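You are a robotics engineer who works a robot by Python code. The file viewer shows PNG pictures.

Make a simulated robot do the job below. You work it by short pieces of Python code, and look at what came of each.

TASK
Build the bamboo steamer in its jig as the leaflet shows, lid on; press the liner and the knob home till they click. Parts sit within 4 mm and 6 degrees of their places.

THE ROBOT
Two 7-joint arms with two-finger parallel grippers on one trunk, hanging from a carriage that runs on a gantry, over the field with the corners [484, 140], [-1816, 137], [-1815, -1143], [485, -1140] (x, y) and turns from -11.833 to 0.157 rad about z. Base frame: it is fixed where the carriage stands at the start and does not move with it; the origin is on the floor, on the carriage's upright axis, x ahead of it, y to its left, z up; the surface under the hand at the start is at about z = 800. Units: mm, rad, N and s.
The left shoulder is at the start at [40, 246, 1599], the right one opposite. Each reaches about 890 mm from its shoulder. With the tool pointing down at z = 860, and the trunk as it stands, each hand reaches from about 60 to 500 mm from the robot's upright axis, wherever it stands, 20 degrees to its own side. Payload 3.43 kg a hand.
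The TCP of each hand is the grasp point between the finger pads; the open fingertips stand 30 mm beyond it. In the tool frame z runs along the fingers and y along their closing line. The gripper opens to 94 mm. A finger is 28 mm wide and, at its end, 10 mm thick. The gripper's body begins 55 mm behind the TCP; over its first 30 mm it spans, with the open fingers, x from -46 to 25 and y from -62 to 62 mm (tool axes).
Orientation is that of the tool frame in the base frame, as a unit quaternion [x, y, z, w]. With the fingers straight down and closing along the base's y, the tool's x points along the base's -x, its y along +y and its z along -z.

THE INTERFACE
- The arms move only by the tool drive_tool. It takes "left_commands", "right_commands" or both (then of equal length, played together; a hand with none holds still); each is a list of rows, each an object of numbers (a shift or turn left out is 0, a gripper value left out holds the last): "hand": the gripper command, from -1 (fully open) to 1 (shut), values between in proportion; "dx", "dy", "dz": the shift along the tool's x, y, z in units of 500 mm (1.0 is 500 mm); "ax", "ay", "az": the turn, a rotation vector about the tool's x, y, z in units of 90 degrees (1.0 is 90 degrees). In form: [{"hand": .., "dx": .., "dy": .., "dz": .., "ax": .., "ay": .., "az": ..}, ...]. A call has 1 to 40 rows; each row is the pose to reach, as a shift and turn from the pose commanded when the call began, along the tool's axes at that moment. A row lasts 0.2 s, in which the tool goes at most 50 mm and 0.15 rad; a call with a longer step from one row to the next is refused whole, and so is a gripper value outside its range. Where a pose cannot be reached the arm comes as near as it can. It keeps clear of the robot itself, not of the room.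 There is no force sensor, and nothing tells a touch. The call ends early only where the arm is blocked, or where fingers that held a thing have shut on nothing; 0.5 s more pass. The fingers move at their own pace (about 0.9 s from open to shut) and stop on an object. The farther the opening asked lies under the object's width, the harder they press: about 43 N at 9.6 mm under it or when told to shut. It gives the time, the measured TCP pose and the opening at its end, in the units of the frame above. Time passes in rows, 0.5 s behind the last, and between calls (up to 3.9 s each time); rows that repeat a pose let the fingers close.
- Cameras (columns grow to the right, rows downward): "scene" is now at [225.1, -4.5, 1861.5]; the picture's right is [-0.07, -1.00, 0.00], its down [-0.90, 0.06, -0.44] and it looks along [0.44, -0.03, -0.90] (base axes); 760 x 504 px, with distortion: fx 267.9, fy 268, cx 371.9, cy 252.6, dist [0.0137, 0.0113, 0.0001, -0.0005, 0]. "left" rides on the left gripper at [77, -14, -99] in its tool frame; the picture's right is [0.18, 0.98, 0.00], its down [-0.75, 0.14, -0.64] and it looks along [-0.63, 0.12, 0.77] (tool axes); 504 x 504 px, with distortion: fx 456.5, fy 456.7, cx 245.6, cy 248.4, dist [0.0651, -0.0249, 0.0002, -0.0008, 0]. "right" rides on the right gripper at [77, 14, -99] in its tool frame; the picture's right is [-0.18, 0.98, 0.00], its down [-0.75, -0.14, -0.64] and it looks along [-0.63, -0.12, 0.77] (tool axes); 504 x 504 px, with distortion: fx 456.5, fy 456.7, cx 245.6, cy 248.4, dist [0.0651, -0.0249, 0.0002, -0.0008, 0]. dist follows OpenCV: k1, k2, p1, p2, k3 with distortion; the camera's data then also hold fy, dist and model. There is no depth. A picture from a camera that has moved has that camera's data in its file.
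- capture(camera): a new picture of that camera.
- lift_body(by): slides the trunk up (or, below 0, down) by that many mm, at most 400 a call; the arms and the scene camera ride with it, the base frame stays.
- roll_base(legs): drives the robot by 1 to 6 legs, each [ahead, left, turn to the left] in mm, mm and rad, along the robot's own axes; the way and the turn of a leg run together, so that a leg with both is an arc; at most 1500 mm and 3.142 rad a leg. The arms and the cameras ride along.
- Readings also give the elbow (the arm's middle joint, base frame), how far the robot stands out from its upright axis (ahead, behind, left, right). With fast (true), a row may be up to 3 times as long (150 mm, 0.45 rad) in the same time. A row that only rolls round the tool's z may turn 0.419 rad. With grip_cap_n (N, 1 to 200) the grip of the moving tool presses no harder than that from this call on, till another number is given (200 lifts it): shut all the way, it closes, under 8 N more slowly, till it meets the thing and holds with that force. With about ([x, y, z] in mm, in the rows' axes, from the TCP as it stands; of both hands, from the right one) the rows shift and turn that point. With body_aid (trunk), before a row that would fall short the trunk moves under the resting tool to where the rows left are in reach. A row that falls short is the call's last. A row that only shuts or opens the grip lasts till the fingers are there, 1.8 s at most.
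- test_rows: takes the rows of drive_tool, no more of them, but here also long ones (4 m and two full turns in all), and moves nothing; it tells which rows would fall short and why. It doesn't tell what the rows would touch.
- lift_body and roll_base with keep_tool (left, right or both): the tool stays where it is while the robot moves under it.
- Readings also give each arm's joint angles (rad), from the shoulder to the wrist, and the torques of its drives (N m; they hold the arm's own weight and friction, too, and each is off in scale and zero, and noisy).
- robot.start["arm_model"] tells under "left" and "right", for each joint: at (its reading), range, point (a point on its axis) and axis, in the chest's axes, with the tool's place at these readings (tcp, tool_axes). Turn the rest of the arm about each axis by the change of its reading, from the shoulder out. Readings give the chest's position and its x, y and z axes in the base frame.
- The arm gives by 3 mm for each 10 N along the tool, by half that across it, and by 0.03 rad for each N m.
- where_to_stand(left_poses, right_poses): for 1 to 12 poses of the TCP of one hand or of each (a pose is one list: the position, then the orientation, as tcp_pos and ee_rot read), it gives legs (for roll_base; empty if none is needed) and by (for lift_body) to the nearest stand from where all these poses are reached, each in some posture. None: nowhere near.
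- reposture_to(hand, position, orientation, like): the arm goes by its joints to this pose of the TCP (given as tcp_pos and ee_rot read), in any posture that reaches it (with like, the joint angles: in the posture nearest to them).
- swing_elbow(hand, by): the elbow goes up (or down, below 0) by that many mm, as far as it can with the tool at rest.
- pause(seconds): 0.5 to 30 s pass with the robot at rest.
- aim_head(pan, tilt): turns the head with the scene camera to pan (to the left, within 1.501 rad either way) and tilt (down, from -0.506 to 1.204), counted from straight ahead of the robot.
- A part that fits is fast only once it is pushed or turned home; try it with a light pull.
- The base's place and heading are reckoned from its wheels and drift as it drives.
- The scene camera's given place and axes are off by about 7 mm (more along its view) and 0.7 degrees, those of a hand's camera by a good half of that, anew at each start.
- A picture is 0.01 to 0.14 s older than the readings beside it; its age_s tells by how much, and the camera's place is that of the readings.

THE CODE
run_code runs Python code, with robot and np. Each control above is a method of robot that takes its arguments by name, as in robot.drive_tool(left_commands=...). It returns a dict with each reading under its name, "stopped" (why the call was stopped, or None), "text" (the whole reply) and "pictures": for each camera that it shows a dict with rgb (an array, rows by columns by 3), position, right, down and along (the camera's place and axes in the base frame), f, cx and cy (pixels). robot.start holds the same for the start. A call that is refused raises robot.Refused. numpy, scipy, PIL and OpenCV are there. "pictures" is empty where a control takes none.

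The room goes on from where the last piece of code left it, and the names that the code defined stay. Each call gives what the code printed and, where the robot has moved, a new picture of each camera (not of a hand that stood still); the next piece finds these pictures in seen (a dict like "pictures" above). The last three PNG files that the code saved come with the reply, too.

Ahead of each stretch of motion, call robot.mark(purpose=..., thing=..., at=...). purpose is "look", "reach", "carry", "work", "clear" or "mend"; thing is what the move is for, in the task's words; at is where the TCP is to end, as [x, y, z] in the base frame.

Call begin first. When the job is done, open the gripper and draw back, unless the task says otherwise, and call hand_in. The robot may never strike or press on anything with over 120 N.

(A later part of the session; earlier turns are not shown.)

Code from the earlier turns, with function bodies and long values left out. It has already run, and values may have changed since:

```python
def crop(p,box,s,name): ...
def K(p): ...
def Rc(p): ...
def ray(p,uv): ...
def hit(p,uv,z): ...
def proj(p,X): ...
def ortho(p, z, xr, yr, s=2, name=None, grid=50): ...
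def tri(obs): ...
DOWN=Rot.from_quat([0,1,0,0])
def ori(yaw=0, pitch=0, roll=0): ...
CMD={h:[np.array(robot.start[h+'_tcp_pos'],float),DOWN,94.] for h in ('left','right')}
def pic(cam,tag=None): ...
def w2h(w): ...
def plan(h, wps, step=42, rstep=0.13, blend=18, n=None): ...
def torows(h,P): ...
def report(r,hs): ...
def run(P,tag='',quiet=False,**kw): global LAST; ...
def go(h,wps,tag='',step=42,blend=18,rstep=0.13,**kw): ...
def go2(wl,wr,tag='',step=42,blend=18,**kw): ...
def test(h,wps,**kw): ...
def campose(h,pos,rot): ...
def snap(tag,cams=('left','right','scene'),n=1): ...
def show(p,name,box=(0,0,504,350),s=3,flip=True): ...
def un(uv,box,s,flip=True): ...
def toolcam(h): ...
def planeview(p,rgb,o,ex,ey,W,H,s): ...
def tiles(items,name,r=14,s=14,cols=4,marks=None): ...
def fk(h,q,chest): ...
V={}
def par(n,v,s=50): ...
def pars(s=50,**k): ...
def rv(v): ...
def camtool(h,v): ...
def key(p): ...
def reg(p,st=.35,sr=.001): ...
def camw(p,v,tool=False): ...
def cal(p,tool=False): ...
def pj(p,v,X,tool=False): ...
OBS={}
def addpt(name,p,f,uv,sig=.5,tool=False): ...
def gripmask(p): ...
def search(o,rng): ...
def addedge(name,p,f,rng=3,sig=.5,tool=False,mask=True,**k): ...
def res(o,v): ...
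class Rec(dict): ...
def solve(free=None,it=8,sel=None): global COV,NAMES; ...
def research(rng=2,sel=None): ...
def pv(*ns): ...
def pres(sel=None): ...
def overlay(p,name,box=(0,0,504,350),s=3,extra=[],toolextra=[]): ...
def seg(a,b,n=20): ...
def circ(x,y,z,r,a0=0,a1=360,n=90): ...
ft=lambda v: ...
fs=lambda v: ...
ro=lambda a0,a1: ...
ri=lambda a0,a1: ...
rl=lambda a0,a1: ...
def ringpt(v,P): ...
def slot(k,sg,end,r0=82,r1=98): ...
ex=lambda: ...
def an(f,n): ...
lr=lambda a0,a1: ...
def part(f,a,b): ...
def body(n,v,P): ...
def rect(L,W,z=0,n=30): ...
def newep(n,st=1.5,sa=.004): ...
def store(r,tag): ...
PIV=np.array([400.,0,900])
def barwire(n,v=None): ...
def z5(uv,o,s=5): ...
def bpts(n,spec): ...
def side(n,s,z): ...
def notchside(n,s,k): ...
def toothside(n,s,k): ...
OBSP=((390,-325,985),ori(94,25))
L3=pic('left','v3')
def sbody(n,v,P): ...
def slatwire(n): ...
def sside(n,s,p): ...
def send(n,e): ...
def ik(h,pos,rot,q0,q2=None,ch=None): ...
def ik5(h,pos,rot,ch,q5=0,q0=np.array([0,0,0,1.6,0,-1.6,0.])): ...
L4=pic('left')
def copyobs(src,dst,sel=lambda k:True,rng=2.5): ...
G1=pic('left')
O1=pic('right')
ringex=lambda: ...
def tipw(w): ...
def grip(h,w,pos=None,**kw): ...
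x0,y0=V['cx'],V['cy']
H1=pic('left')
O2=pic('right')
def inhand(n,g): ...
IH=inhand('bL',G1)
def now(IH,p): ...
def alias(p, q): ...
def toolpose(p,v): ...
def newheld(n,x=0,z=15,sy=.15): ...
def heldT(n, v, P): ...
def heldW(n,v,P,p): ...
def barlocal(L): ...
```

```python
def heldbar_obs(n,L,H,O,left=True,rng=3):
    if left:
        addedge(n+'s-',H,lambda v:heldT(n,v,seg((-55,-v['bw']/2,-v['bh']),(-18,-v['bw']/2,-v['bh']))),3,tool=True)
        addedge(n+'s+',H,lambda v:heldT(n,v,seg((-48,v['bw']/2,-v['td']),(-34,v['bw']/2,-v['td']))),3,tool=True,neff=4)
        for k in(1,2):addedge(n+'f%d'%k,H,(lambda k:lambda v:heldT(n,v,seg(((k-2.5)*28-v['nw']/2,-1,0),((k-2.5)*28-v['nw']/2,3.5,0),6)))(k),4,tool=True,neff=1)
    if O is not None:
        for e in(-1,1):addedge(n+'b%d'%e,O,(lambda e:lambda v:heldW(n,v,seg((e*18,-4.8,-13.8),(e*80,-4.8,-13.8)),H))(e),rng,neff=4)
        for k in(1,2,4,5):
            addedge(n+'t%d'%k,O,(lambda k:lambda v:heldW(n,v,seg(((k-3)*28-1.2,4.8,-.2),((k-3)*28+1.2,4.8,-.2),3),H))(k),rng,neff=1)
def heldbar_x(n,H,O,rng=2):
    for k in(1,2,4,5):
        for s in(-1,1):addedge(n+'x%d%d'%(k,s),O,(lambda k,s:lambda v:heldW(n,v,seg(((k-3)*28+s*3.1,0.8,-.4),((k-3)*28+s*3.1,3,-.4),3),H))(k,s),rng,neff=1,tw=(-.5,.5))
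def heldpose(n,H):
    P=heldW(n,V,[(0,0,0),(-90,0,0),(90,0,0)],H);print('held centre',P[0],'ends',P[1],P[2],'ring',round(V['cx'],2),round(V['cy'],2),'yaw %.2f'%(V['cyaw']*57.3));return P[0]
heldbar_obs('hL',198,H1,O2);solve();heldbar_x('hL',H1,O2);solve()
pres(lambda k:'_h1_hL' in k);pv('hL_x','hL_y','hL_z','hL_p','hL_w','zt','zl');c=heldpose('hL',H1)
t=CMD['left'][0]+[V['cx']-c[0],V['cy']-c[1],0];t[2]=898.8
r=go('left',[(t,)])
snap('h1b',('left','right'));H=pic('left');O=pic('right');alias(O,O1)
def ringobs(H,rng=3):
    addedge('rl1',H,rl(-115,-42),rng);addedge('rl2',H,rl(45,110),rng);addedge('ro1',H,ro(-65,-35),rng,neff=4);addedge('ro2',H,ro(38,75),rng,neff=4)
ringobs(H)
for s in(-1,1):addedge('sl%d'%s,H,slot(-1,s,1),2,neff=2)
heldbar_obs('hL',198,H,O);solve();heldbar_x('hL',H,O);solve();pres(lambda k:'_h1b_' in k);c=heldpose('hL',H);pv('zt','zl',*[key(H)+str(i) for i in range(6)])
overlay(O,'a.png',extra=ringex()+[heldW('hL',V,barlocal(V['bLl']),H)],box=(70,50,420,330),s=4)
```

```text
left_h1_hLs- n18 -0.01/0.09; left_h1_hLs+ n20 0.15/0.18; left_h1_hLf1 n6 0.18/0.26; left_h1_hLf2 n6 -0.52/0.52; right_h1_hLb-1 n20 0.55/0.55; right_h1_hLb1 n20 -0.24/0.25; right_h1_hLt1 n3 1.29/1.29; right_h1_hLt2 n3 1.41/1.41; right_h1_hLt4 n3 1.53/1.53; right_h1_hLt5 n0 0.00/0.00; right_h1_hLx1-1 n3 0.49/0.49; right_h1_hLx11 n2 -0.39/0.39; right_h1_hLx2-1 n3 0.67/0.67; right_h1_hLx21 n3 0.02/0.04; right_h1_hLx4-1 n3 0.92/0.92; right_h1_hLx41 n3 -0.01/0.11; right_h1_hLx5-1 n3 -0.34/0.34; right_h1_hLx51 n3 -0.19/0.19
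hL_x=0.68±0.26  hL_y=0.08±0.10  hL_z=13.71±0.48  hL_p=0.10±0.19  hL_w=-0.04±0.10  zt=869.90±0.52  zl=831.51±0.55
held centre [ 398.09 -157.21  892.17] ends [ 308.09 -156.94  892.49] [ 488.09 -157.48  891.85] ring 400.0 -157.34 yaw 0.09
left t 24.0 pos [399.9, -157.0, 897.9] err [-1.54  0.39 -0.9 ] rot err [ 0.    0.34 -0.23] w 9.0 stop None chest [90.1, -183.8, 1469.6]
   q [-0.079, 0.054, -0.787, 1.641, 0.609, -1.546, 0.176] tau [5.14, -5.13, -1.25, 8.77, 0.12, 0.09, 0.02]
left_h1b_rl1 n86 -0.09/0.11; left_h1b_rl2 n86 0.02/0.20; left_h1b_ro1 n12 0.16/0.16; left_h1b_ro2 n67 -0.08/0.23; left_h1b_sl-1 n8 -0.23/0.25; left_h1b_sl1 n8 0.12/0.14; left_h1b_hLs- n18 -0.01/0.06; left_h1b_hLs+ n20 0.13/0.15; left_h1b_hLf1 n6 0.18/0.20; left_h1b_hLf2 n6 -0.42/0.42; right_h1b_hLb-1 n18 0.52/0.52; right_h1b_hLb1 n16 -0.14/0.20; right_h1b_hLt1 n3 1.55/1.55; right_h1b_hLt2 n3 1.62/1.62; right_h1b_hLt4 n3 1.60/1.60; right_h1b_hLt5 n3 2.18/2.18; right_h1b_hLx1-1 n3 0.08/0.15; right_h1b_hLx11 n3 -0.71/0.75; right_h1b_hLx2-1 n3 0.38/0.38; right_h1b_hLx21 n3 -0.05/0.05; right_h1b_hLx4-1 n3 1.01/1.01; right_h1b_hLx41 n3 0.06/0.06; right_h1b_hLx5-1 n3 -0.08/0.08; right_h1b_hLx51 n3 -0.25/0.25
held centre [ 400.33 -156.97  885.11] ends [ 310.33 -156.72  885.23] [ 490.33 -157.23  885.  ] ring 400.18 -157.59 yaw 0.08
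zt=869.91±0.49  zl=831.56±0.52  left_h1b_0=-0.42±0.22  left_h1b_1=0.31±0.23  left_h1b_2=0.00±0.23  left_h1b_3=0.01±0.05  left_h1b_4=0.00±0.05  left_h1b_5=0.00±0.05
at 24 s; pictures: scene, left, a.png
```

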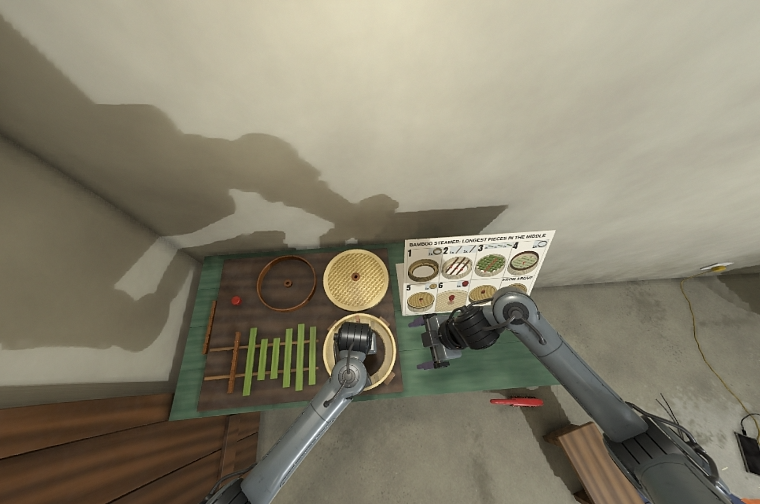

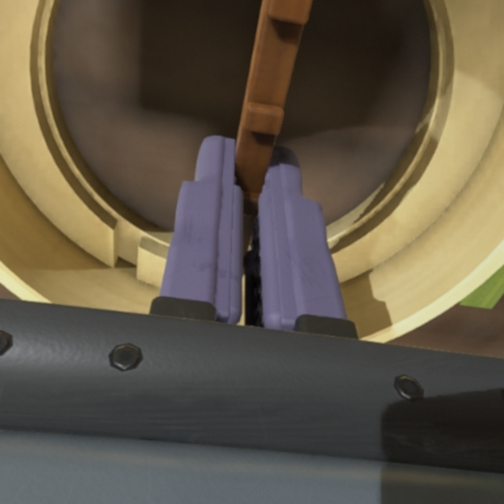

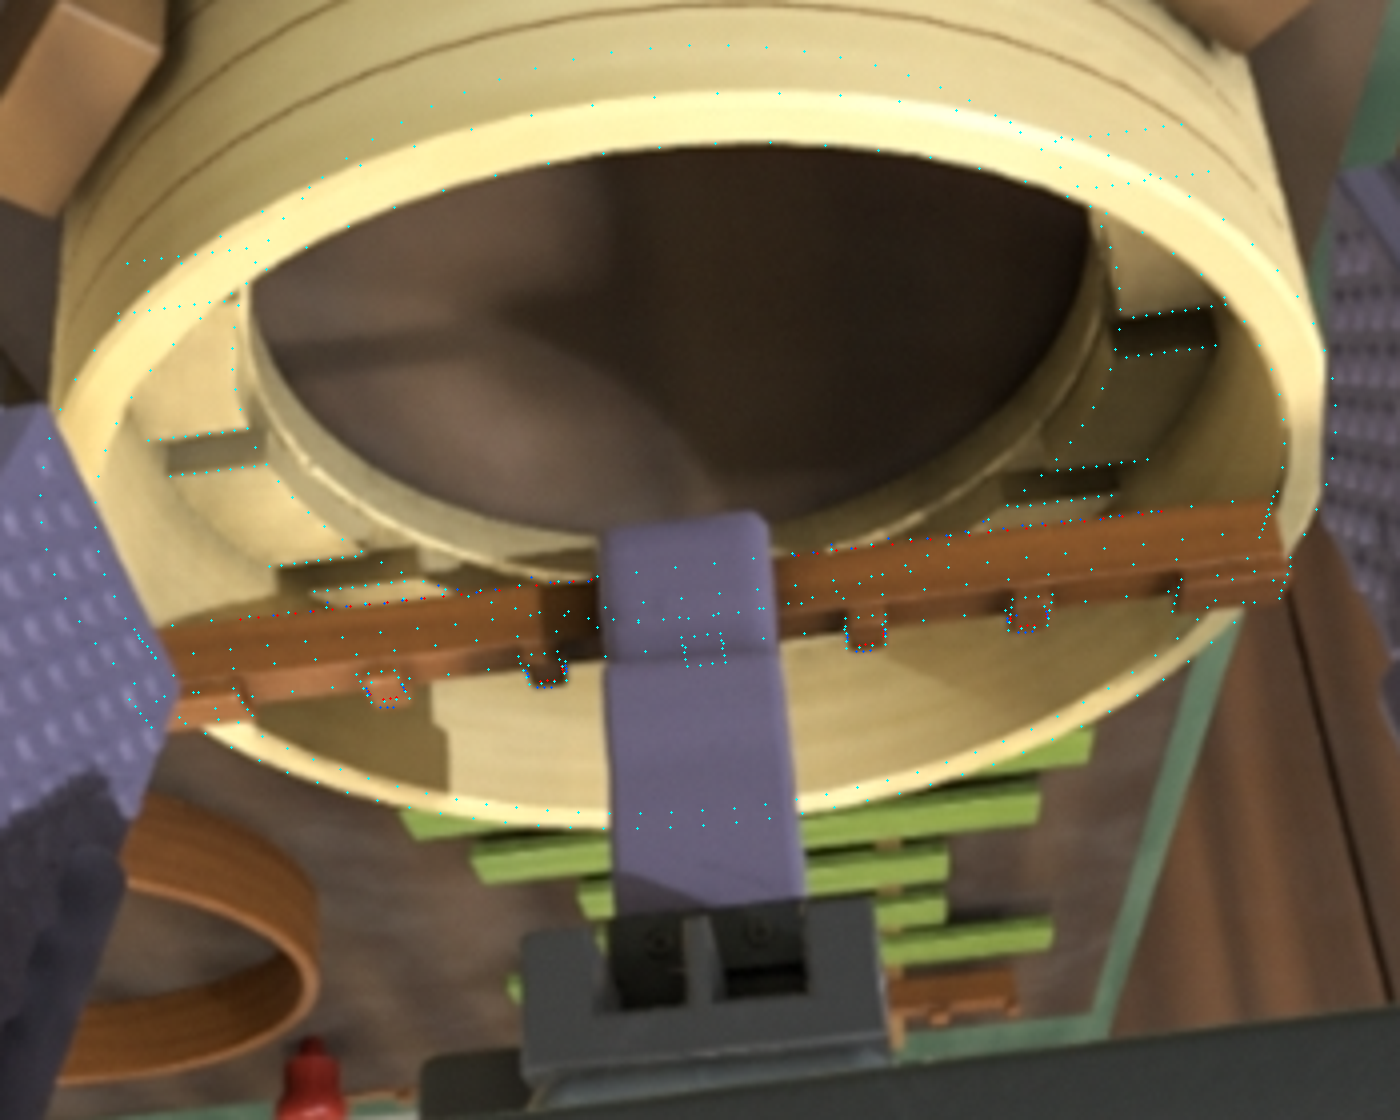

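```python
par('tup',1,1)
def heldbar_obs(n,L,H,O,left=True,rng=3):
    if left:
        addedge(n+'s-',H,lambda v:heldT(n,v,seg((-55,-v['bw']/2,-v['bh']),(-18,-v['bw']/2,-v['bh']))),3,tool=True)
        addedge(n+'s+',H,lambda v:heldT(n,v,seg((-48,v['bw']/2,-v['td']),(-34,v['bw']/2,-v['td']))),3,tool=True,neff=4)
        for k in(1,2):addedge(n+'f%d'%k,H,(lambda k:lambda v:heldT(n,v,seg(((k-2.5)*28-v['nw']/2,-1,v['tup']),((k-2.5)*28-v['nw']/2,3.5,v['tup']),6)))(k),4,tool=True,neff=1)
    if O is not None:
        for e in(-1,1):addedge(n+'b%d'%e,O,(lambda e:lambda v:heldW(n,v,seg((e*18,-4.8,-13.8),(e*80,-4.8,-13.8)),H))(e),rng,neff=4)
        for k in(1,2,4,5):
            addedge(n+'t%d'%k,O,(lambda k:lambda v:heldW(n,v,seg(((k-3)*28-1.2,4.8,v['tup']),((k-3)*28+1.2,4.8,v['tup']),3),H))(k),rng,neff=1)
heldbar_obs('hL',198,H1,O2);heldbar_obs('hL',198,H,O);solve();c=heldpose('hL',H);pv('tup','zl','zt','hL_z')
RB=ori(.2,.08)
t=CMD['left'][0]+[0,(V['cy']-c[1])*.8,0];t[2]=861.5
r=go('left',[(t,RB)],step=10)
snap('h1c',('left','right'));H=pic('left');O=pic('right');alias(O,O1)
overlay(H,'b.png',extra=ringex())
addedge('rl1',H,rl(-100,-42),3);addedge('rl2',H,rl(45,100),3)
for s in(-1,1):addedge('sl%d'%s,H,slot(-1,s,1),2,neff=2)
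heldbar_obs('hL',198,H,O);solve();heldbar_x('hL',H,O);solve();pres(lambda k:'_h1c_' in k);c=heldpose('hL',H);pv('zt','zl',*[key(H)+str(i) for i in range(6)])
overlay(O,'a.png',extra=ringex()+[heldW('hL',V,barlocal(V['bLl']),H)],box=(70,50,420,330),s=4)
```

```text
held centre [ 400.12 -156.93  884.8 ] ends [ 310.12 -156.65  884.71] [ 490.12 -157.22  884.89] ring 400.13 -157.62 yaw 0.09
tup=1.32±0.17  zl=831.53±0.51  zt=869.89±0.49  hL_z=14.02±0.46
left t 25.5 pos [400.5, -158.1, 862.2] err [-0.94 -0.16  0.7 ] rot err [ 0.   -0.15 -0.43] w 9.0 stop None chest [90.0, -183.7, 1469.3]
   q [-0.11, -0.024, -0.709, 1.513, 0.625, -1.412, 0.084] tau [5.57, -6.37, -1.56, 8.43, 0.14, 0.11, 0.05]
left_h1c_rl1 n59 -0.05/0.11; left_h1c_rl2 n87 0.15/0.17; left_h1c_sl-1 n4 0.05/0.05; left_h1c_sl1 n1 0.52/0.52; left_h1c_hLs- n18 0.06/0.07; left_h1c_hLs+ n20 0.13/0.15; left_h1c_hLf1 n6 -0.01/0.19; left_h1c_hLf2 n6 0.06/0.09; right_h1c_hLb-1 n17 0.53/0.54; right_h1c_hLb1 n19 -0.01/0.23; right_h1c_hLt1 n2 1.16/1.16; right_h1c_hLt2 n3 0.11/0.11; right_h1c_hLt4 n3 -0.50/0.50; right_h1c_hLt5 n3 -0.22/0.22; right_h1c_hLx1-1 n2 0.16/0.16; right_h1c_hLx11 n3 0.18/0.18; right_h1c_hLx2-1 n3 0.86/0.86; right_h1c_hLx21 n3 -0.30/0.30; right_h1c_hLx4-1 n2 0.20/0.20; right_h1c_hLx41 n3 0.25/0.25; right_h1c_hLx5-1 n3 -0.19/0.19; right_h1c_hLx51 n3 -1.71/1.71
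held centre [ 400.55 -157.33  847.51] ends [ 310.55 -157.31  847.2 ] [ 490.55 -157.36  847.83] ring 400.15 -157.83 yaw 0.11
zt=869.89±0.47  zl=831.49±0.49  left_h1c_0=0.03±0.20  left_h1c_1=0.45±0.20  left_h1c_2=0.12±0.21  left_h1c_3=0.05±0.05  left_h1c_4=-0.02±0.05  left_h1c_5=-0.01±0.05
at 25 s; pictures: scene, left, b.png, a.png
```

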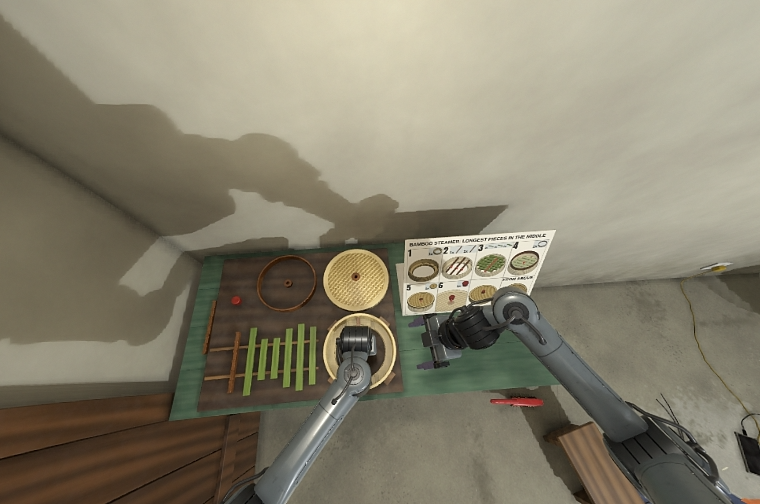

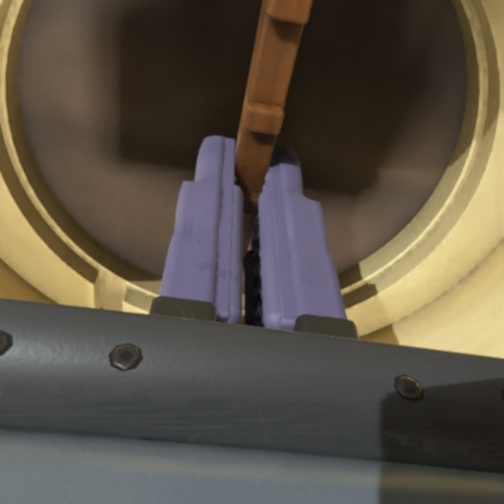

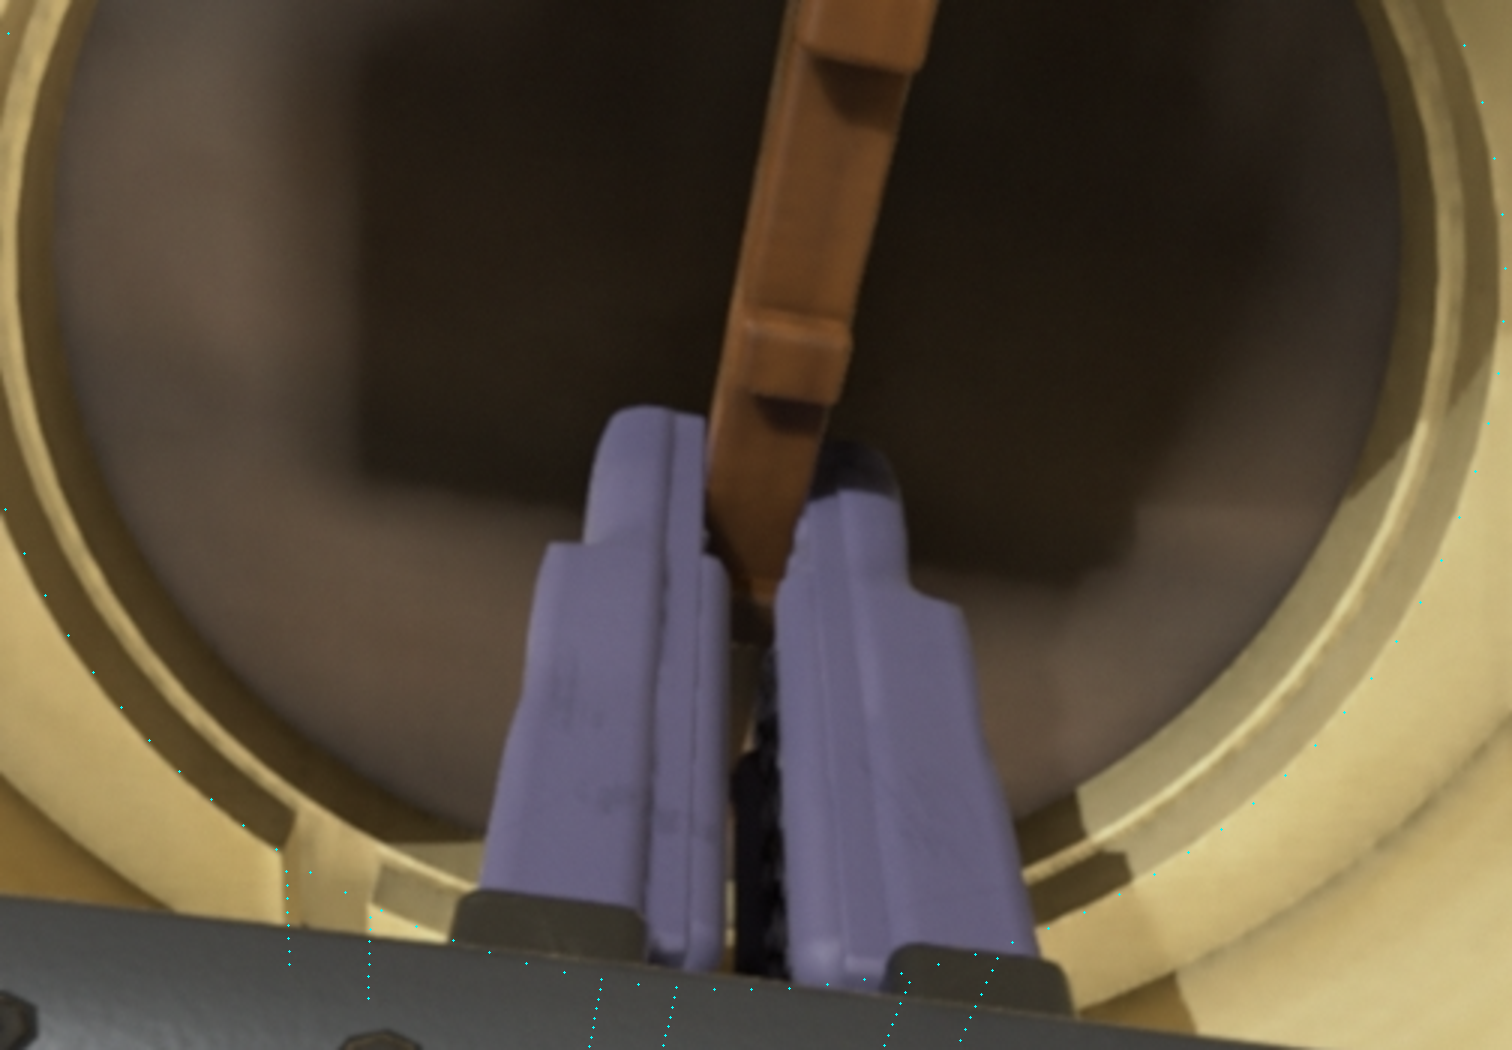

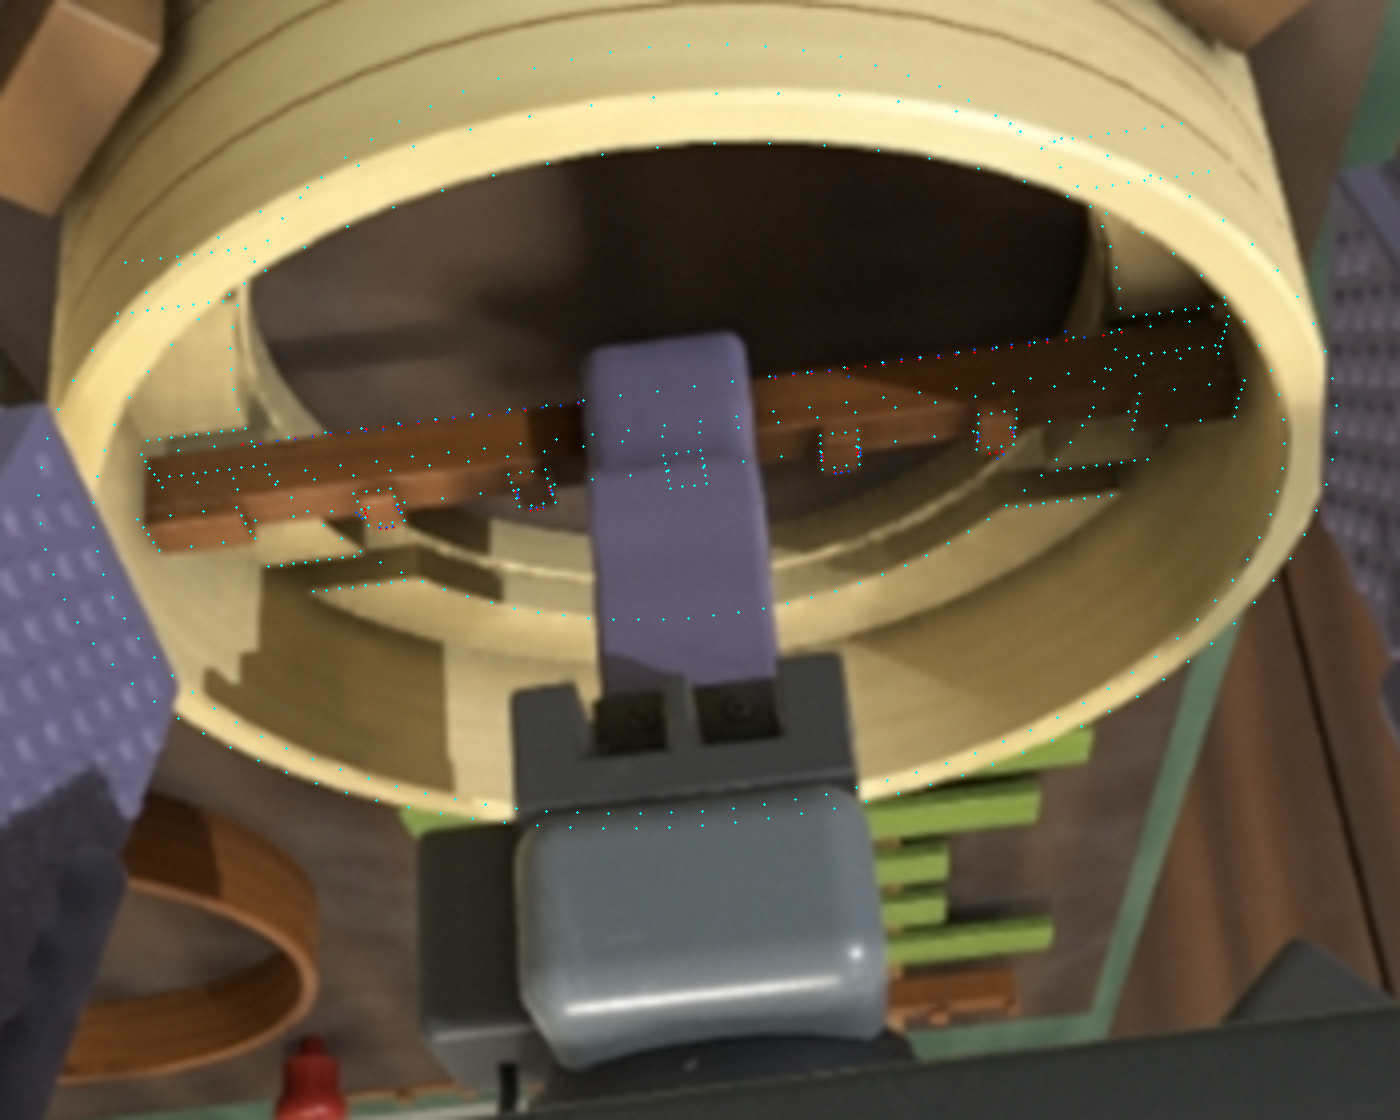

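```python
RB=ori(.3,0)
t=CMD['left'][0]+[-.3,-.45,0]
r=run({'left':[(np.array([t[0],t[1],z]),RB,0) for z in(860.5,858,854.5,851.5,850)]})
snap('h1d',('left','right'));H=pic('left');O=pic('right');alias(O,O1);reg(H,.7)
addedge('rl1',H,rl(-100,-42),3);addedge('rl2',H,rl(45,100),3)
heldbar_obs('hL',198,H,O);solve();heldbar_x('hL',H,O);solve();pres(lambda k:'_h1d_' in k);c=heldpose('hL',H);pv('zt','zl',*[key(H)+str(i) for i in range(6)])
overlay(O,'a.png',extra=[circ(V['cx'],V['cy'],V['zl']-10,80)]+[heldW('hL',V,barlocal(V['bLl']),H)],box=(70,50,420,230),s=4)
overlay(H,'b.png',extra=[circ(V['cx'],V['cy'],V['zl']-10,80)])
```

```text
left t 26.7 pos [401.3, -157.0, 850.7] err [0.16 1.39 0.7 ] rot err [ 0.    0.   -0.07] w 9.0 stop None chest [90.1, -183.7, 1469.3]
   q [-0.117, -0.045, -0.682, 1.475, 0.607, -1.379, 0.084] tau [4.88, -6.33, -1.77, 7.97, -0.01, -0.05, -0.05]
left_h1d_rl1 n47 0.00/0.06; left_h1d_rl2 n17 0.04/0.05; left_h1d_hLs- n18 0.20/0.20; left_h1d_hLs+ n20 0.63/0.63; left_h1d_hLf1 n6 -0.33/0.33; left_h1d_hLf2 n6 0.11/0.13; right_h1d_hLb-1 n19 0.24/0.24; right_h1d_hLb1 n19 -0.04/0.79; right_h1d_hLt1 n3 0.17/0.17; right_h1d_hLt2 n3 0.21/0.21; right_h1d_hLt4 n3 -0.15/0.15; right_h1d_hLt5 n3 0.82/0.82; right_h1d_hLx1-1 n3 1.20/1.20; right_h1d_hLx11 n3 -0.50/0.50; right_h1d_hLx2-1 n3 1.19/1.19; right_h1d_hLx21 n3 0.08/0.08; right_h1d_hLx4-1 n3 -0.05/0.47; right_h1d_hLx41 n2 0.03/0.04; right_h1d_hLx5-1 n3 -0.16/0.16; right_h1d_hLx51 n3 -0.50/0.50
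held centre [ 400.44 -157.97  836.83] ends [ 310.44 -158.14  836.56] [ 490.43 -157.81  837.1 ] ring 400.14 -157.86 yaw 0.10
zt=869.85±0.47  zl=831.43±0.49  left_h1d_0=0.23±0.23  left_h1d_1=0.26±0.21  left_h1d_2=0.97±0.21  left_h1d_3=0.01±0.05  left_h1d_4=-0.02±0.05  left_h1d_5=0.01±0.06
at 27 s; pictures: scene, left, a.png, b.png
```

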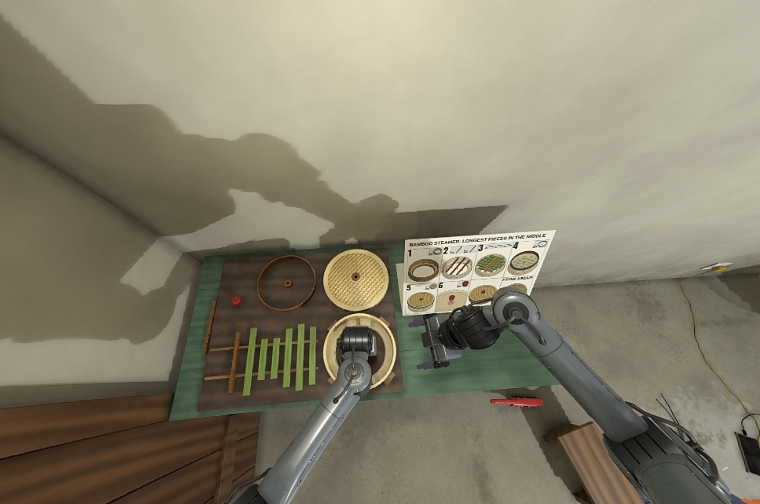

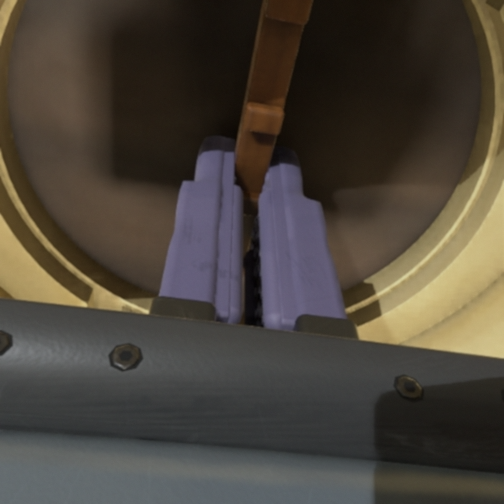

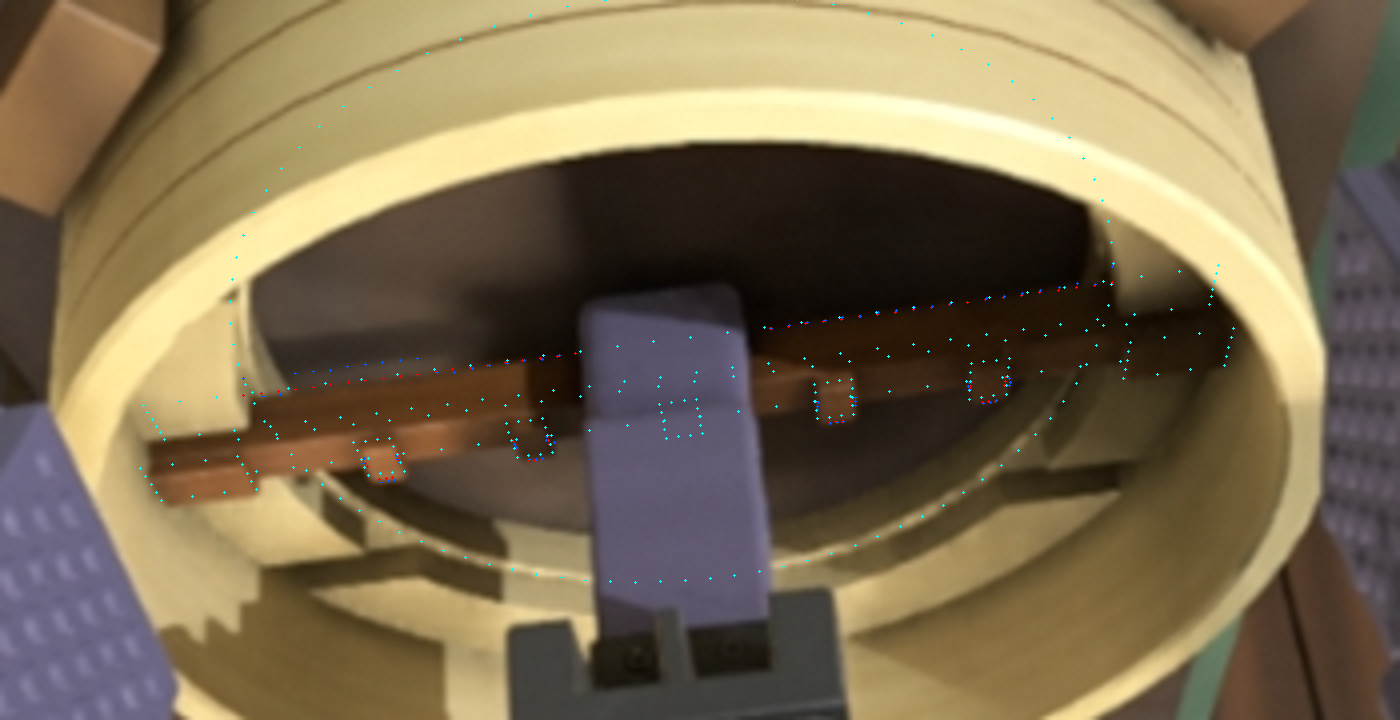

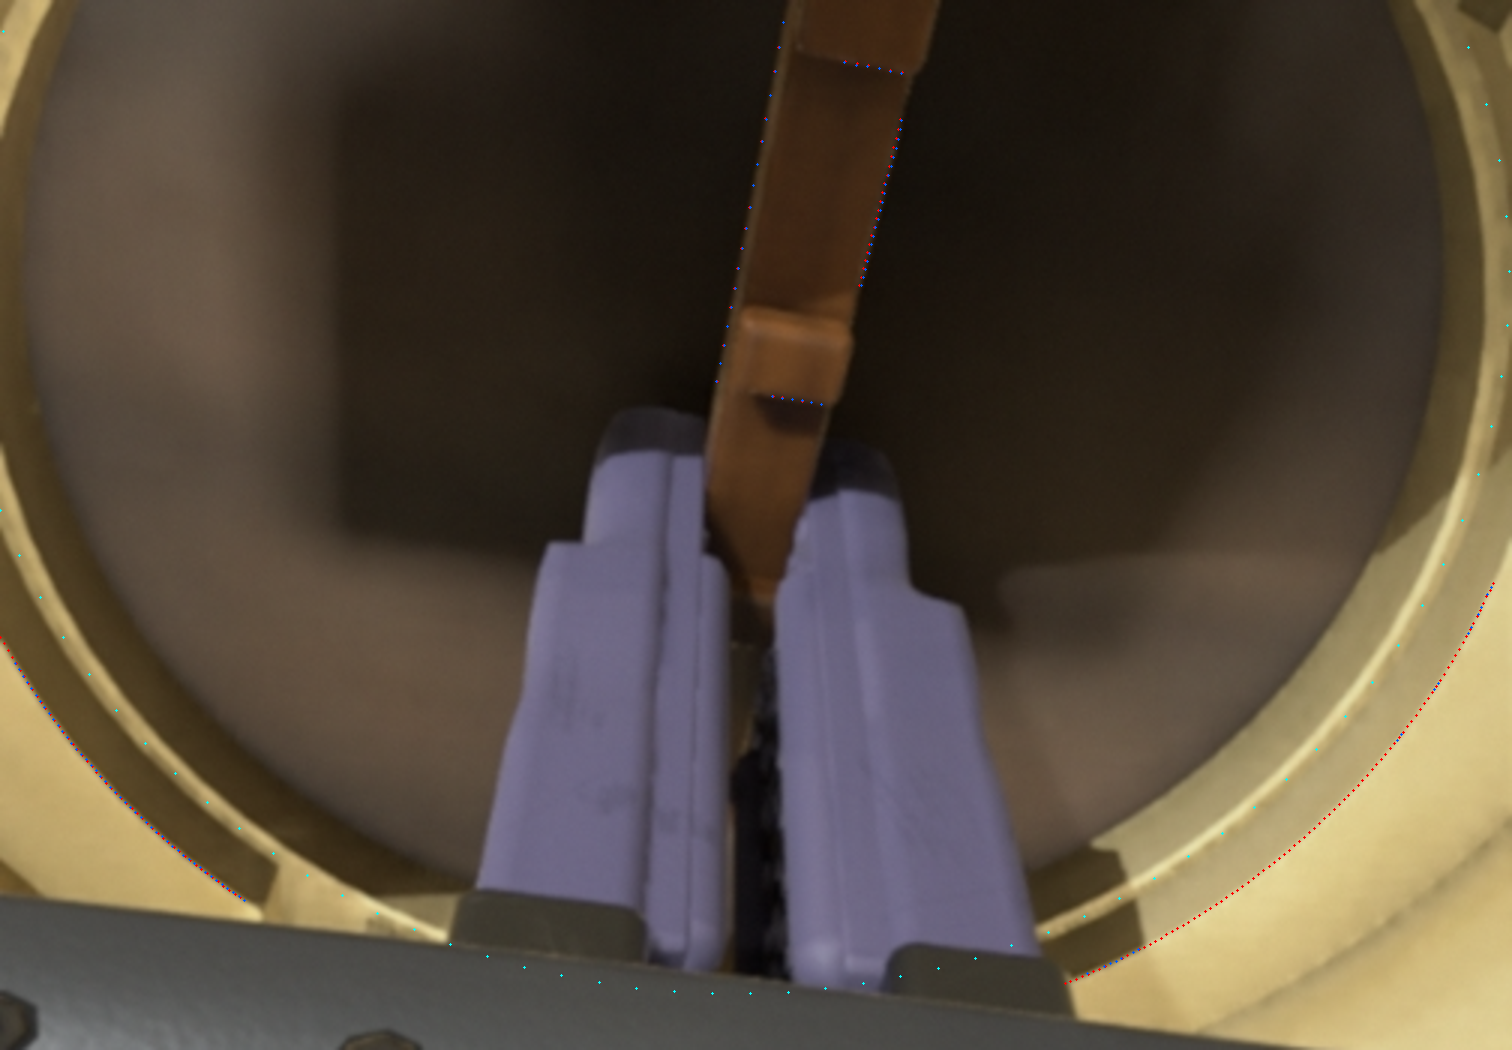

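```python
robot.mark(purpose="clear",thing="long bar",at=[401,-158,915])
p=CMD['left'][0].copy()
r=grip('left',30,p+[0,0,.8],quiet=True)
robot.mark(purpose="reach",thing="short bar",at=[402,225,849])
pv('bAx','bAy','bAz','bAa')
gA=np.array([V['bAx'],V['bAy'],848.5]);RB=ori(.22,0)
r=go('left',[((p[0],p[1],922),RB),((gA[0],gA[1]-120,915),),((gA[0],gA[1],895),),(gA,)],blend=12)
snap('g2');G2=pic('left')
overlay(G2,'a.png',extra=[barwire(n) for n in('bA','bB')]+[slatwire('s1')],toolextra=[tipw(G2['width'])])
test('left',[((gA[0],gA[1],925),),((400,-190,925),),((400,-203,850),)])
```

```text
bAx=402.26±0.37  bAy=224.84±0.25  bAz=834.04±0.60  bAa=0.03±0.07
left t 30.9 pos [403.1, 226.4, 848.2] err [ 0.84  1.56 -0.3 ] rot err [0.   0.   0.01] w 30.3 stop None chest [90.1, -183.8, 1469.3]
   q [-0.131, -0.133, 0.527, 1.581, 0.278, -1.395, -0.806] tau [4.81, 4.07, -0.9, 8.84, 0.16, 0.06, 0.16]
every row is in reach
at 31 s; pictures: scene, left, a.png
```

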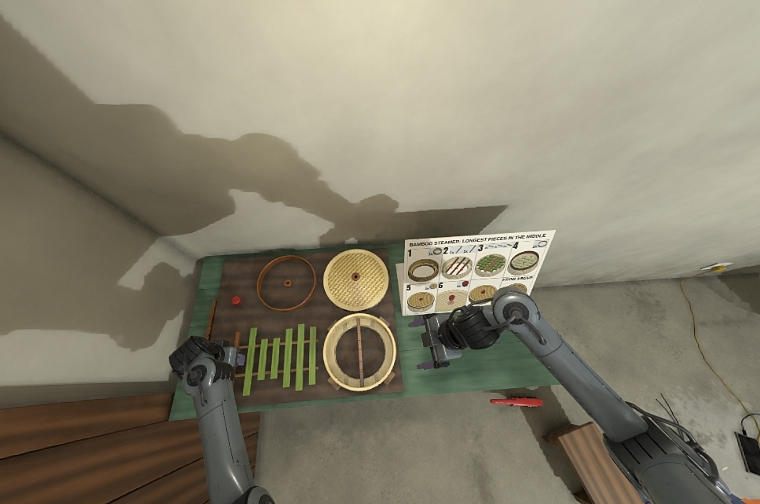

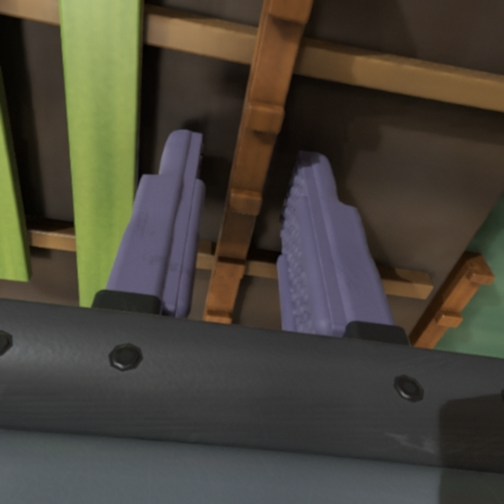

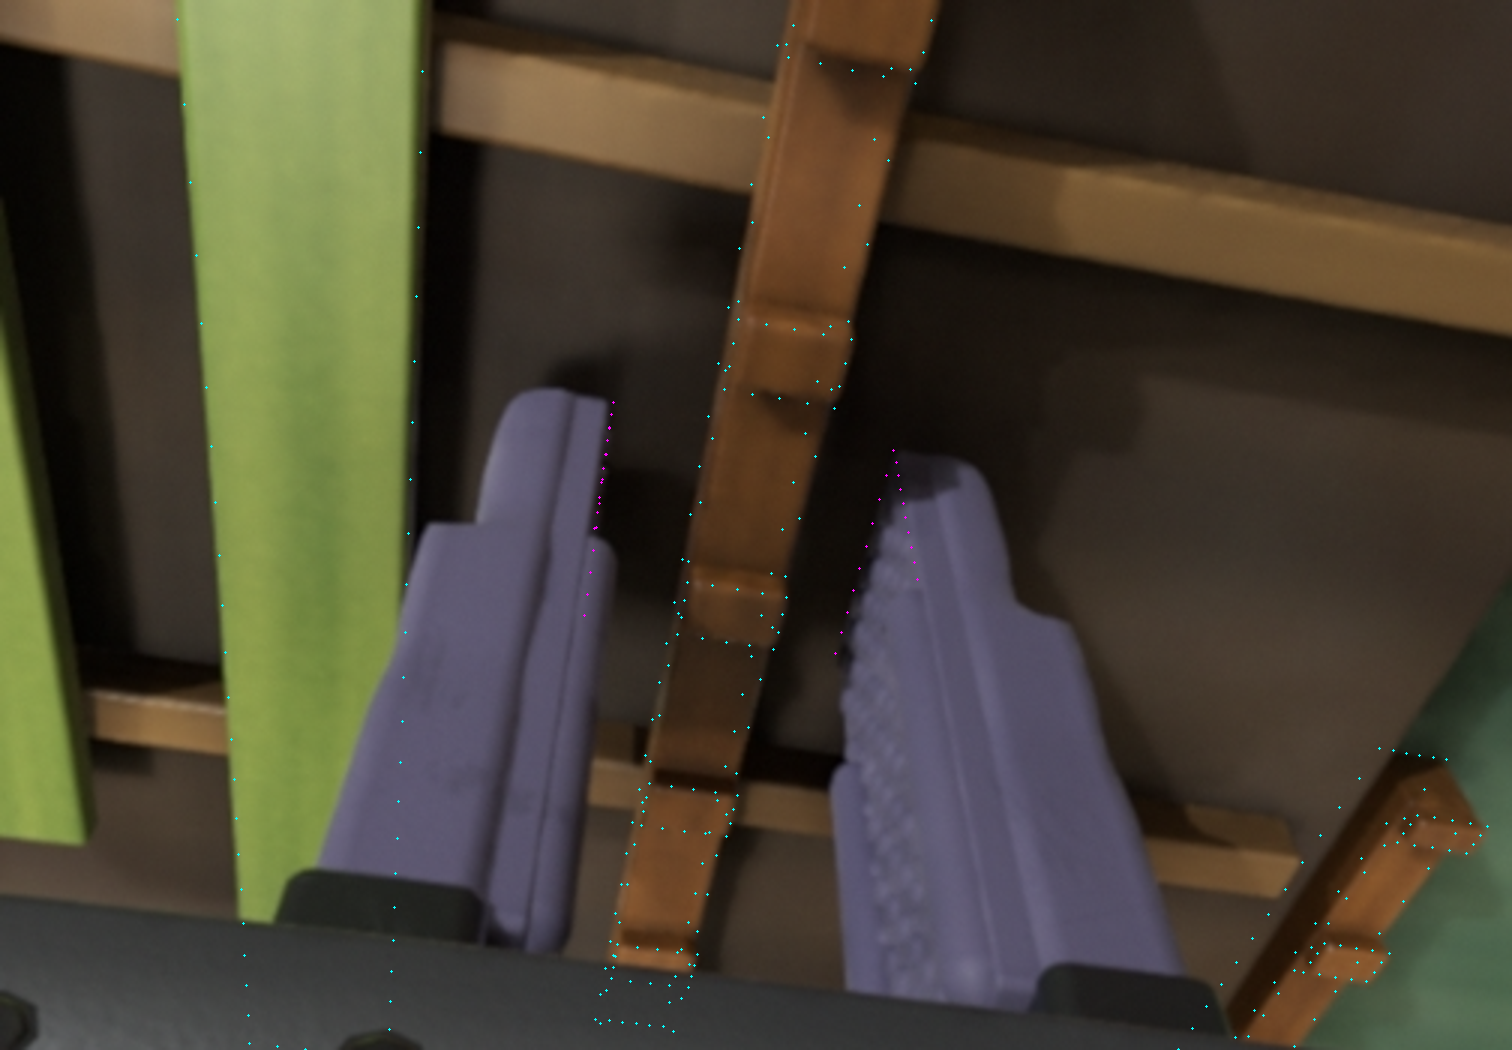

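```python
r=grip('left',0,quiet=True);print(r['left_width'])
robot.mark(purpose="carry",thing="short bar",at=[400.7,-203.3,851])
RB=ori(.3,0)
r=go('left',[((gA[0],gA[1],895),),((401,50,922),RB),((400.7,-188,922),),((400.7,-190,880),),((400.7,-203.3,870),),((400.7,-203.3,863),)],blend=9)
snap('h2',('left','right'));H=pic('left');O=pic('right');alias(O,O1);reg(H)
newheld('hA',.6,14.4)
addedge('rl1',H,rl(-135,-60),3);addedge('rl2',H,rl(45,100),3)
heldbar_obs('hA',171,H,None)
def teethobs(n,H,O,rng=3,ks=(1,2,4,5)):
    for k in ks:addedge(n+'t%d'%k,O,(lambda k:lambda v:heldW(n,v,seg(((k-3)*28-1.2,4.8,v['tup']),((k-3)*28+1.2,4.8,v['tup']),3),H))(k),rng,neff=1)
heldbar_obs('hA',171,H,O);solve();heldbar_x('hA',H,O);solve();pres(lambda k:'_h2_' in k);c=heldpose('hA',H);pv('hA_x','hA_y','hA_z','hA_w','hL_x','hL_y','hL_z','hL_w',*[key(H)+str(i) for i in range(6)])
overlay(O,'a.png',extra=ringex()+[heldW('hA',V,barlocal(V['bAl']),H)],box=(70,50,420,230),s=4)
overlay(H,'b.png',extra=ringex())
```

```text
8.9
left t 35.4 pos [398.3, -202.3, 862.0] err [-2.4  1.  -1. ] rot err [ 0.    0.   -0.19] w 8.9 stop None chest [90.0, -183.8, 1469.1]
   q [-0.054, -0.079, -0.796, 1.426, 0.63, -1.414, 0.175] tau [5.05, -7.99, -1.15, 8.38, 0.04, 0.12, 0.0]
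left_h2_rl1 n55 -0.17/1.57; left_h2_rl2 n28 0.05/0.07; left_h2_hAs- n18 0.18/0.18; left_h2_hAs+ n20 -0.70/0.70; left_h2_hAf1 n1 0.08/0.08; left_h2_hAf2 n0 0.00/0.00; right_h2_hAb-1 n6 0.24/1.00; right_h2_hAb1 n8 -0.20/1.28; right_h2_hAt1 n3 2.54/2.54; right_h2_hAt2 n3 2.45/2.45; right_h2_hAt4 n3 2.70/2.70; right_h2_hAt5 n0 0.00/0.00; right_h2_hAx1-1 n0 0.00/0.00; right_h2_hAx11 n0 0.00/0.00; right_h2_hAx2-1 n0 0.00/0.00; right_h2_hAx21 n0 0.00/0.00; right_h2_hAx4-1 n3 -0.34/0.34; right_h2_hAx41 n3 -1.14/1.14; right_h2_hAx5-1 n3 1.21/1.21; right_h2_hAx51 n3 0.09/0.13
held centre [ 399.08 -203.28  848.33] ends [ 309.08 -203.64  848.18] [ 489.08 -202.92  848.49] ring 400.32 -157.83 yaw 0.10
hA_x=1.17±0.26  hA_y=-0.06±0.09  hA_z=15.05±0.51  hA_w=0.04±0.10  hL_x=0.95±0.24  hL_y=0.14±0.08  hL_z=14.12±0.44  hL_w=-0.09±0.09  left_h2_0=-0.42±0.23  left_h2_1=0.06±0.19  left_h2_2=0.38±0.22  left_h2_3=0.02±0.05  left_h2_4=0.00±0.06  left_h2_5=0.01±0.06
at 35 s; pictures: scene, left, a.png, b.png
```

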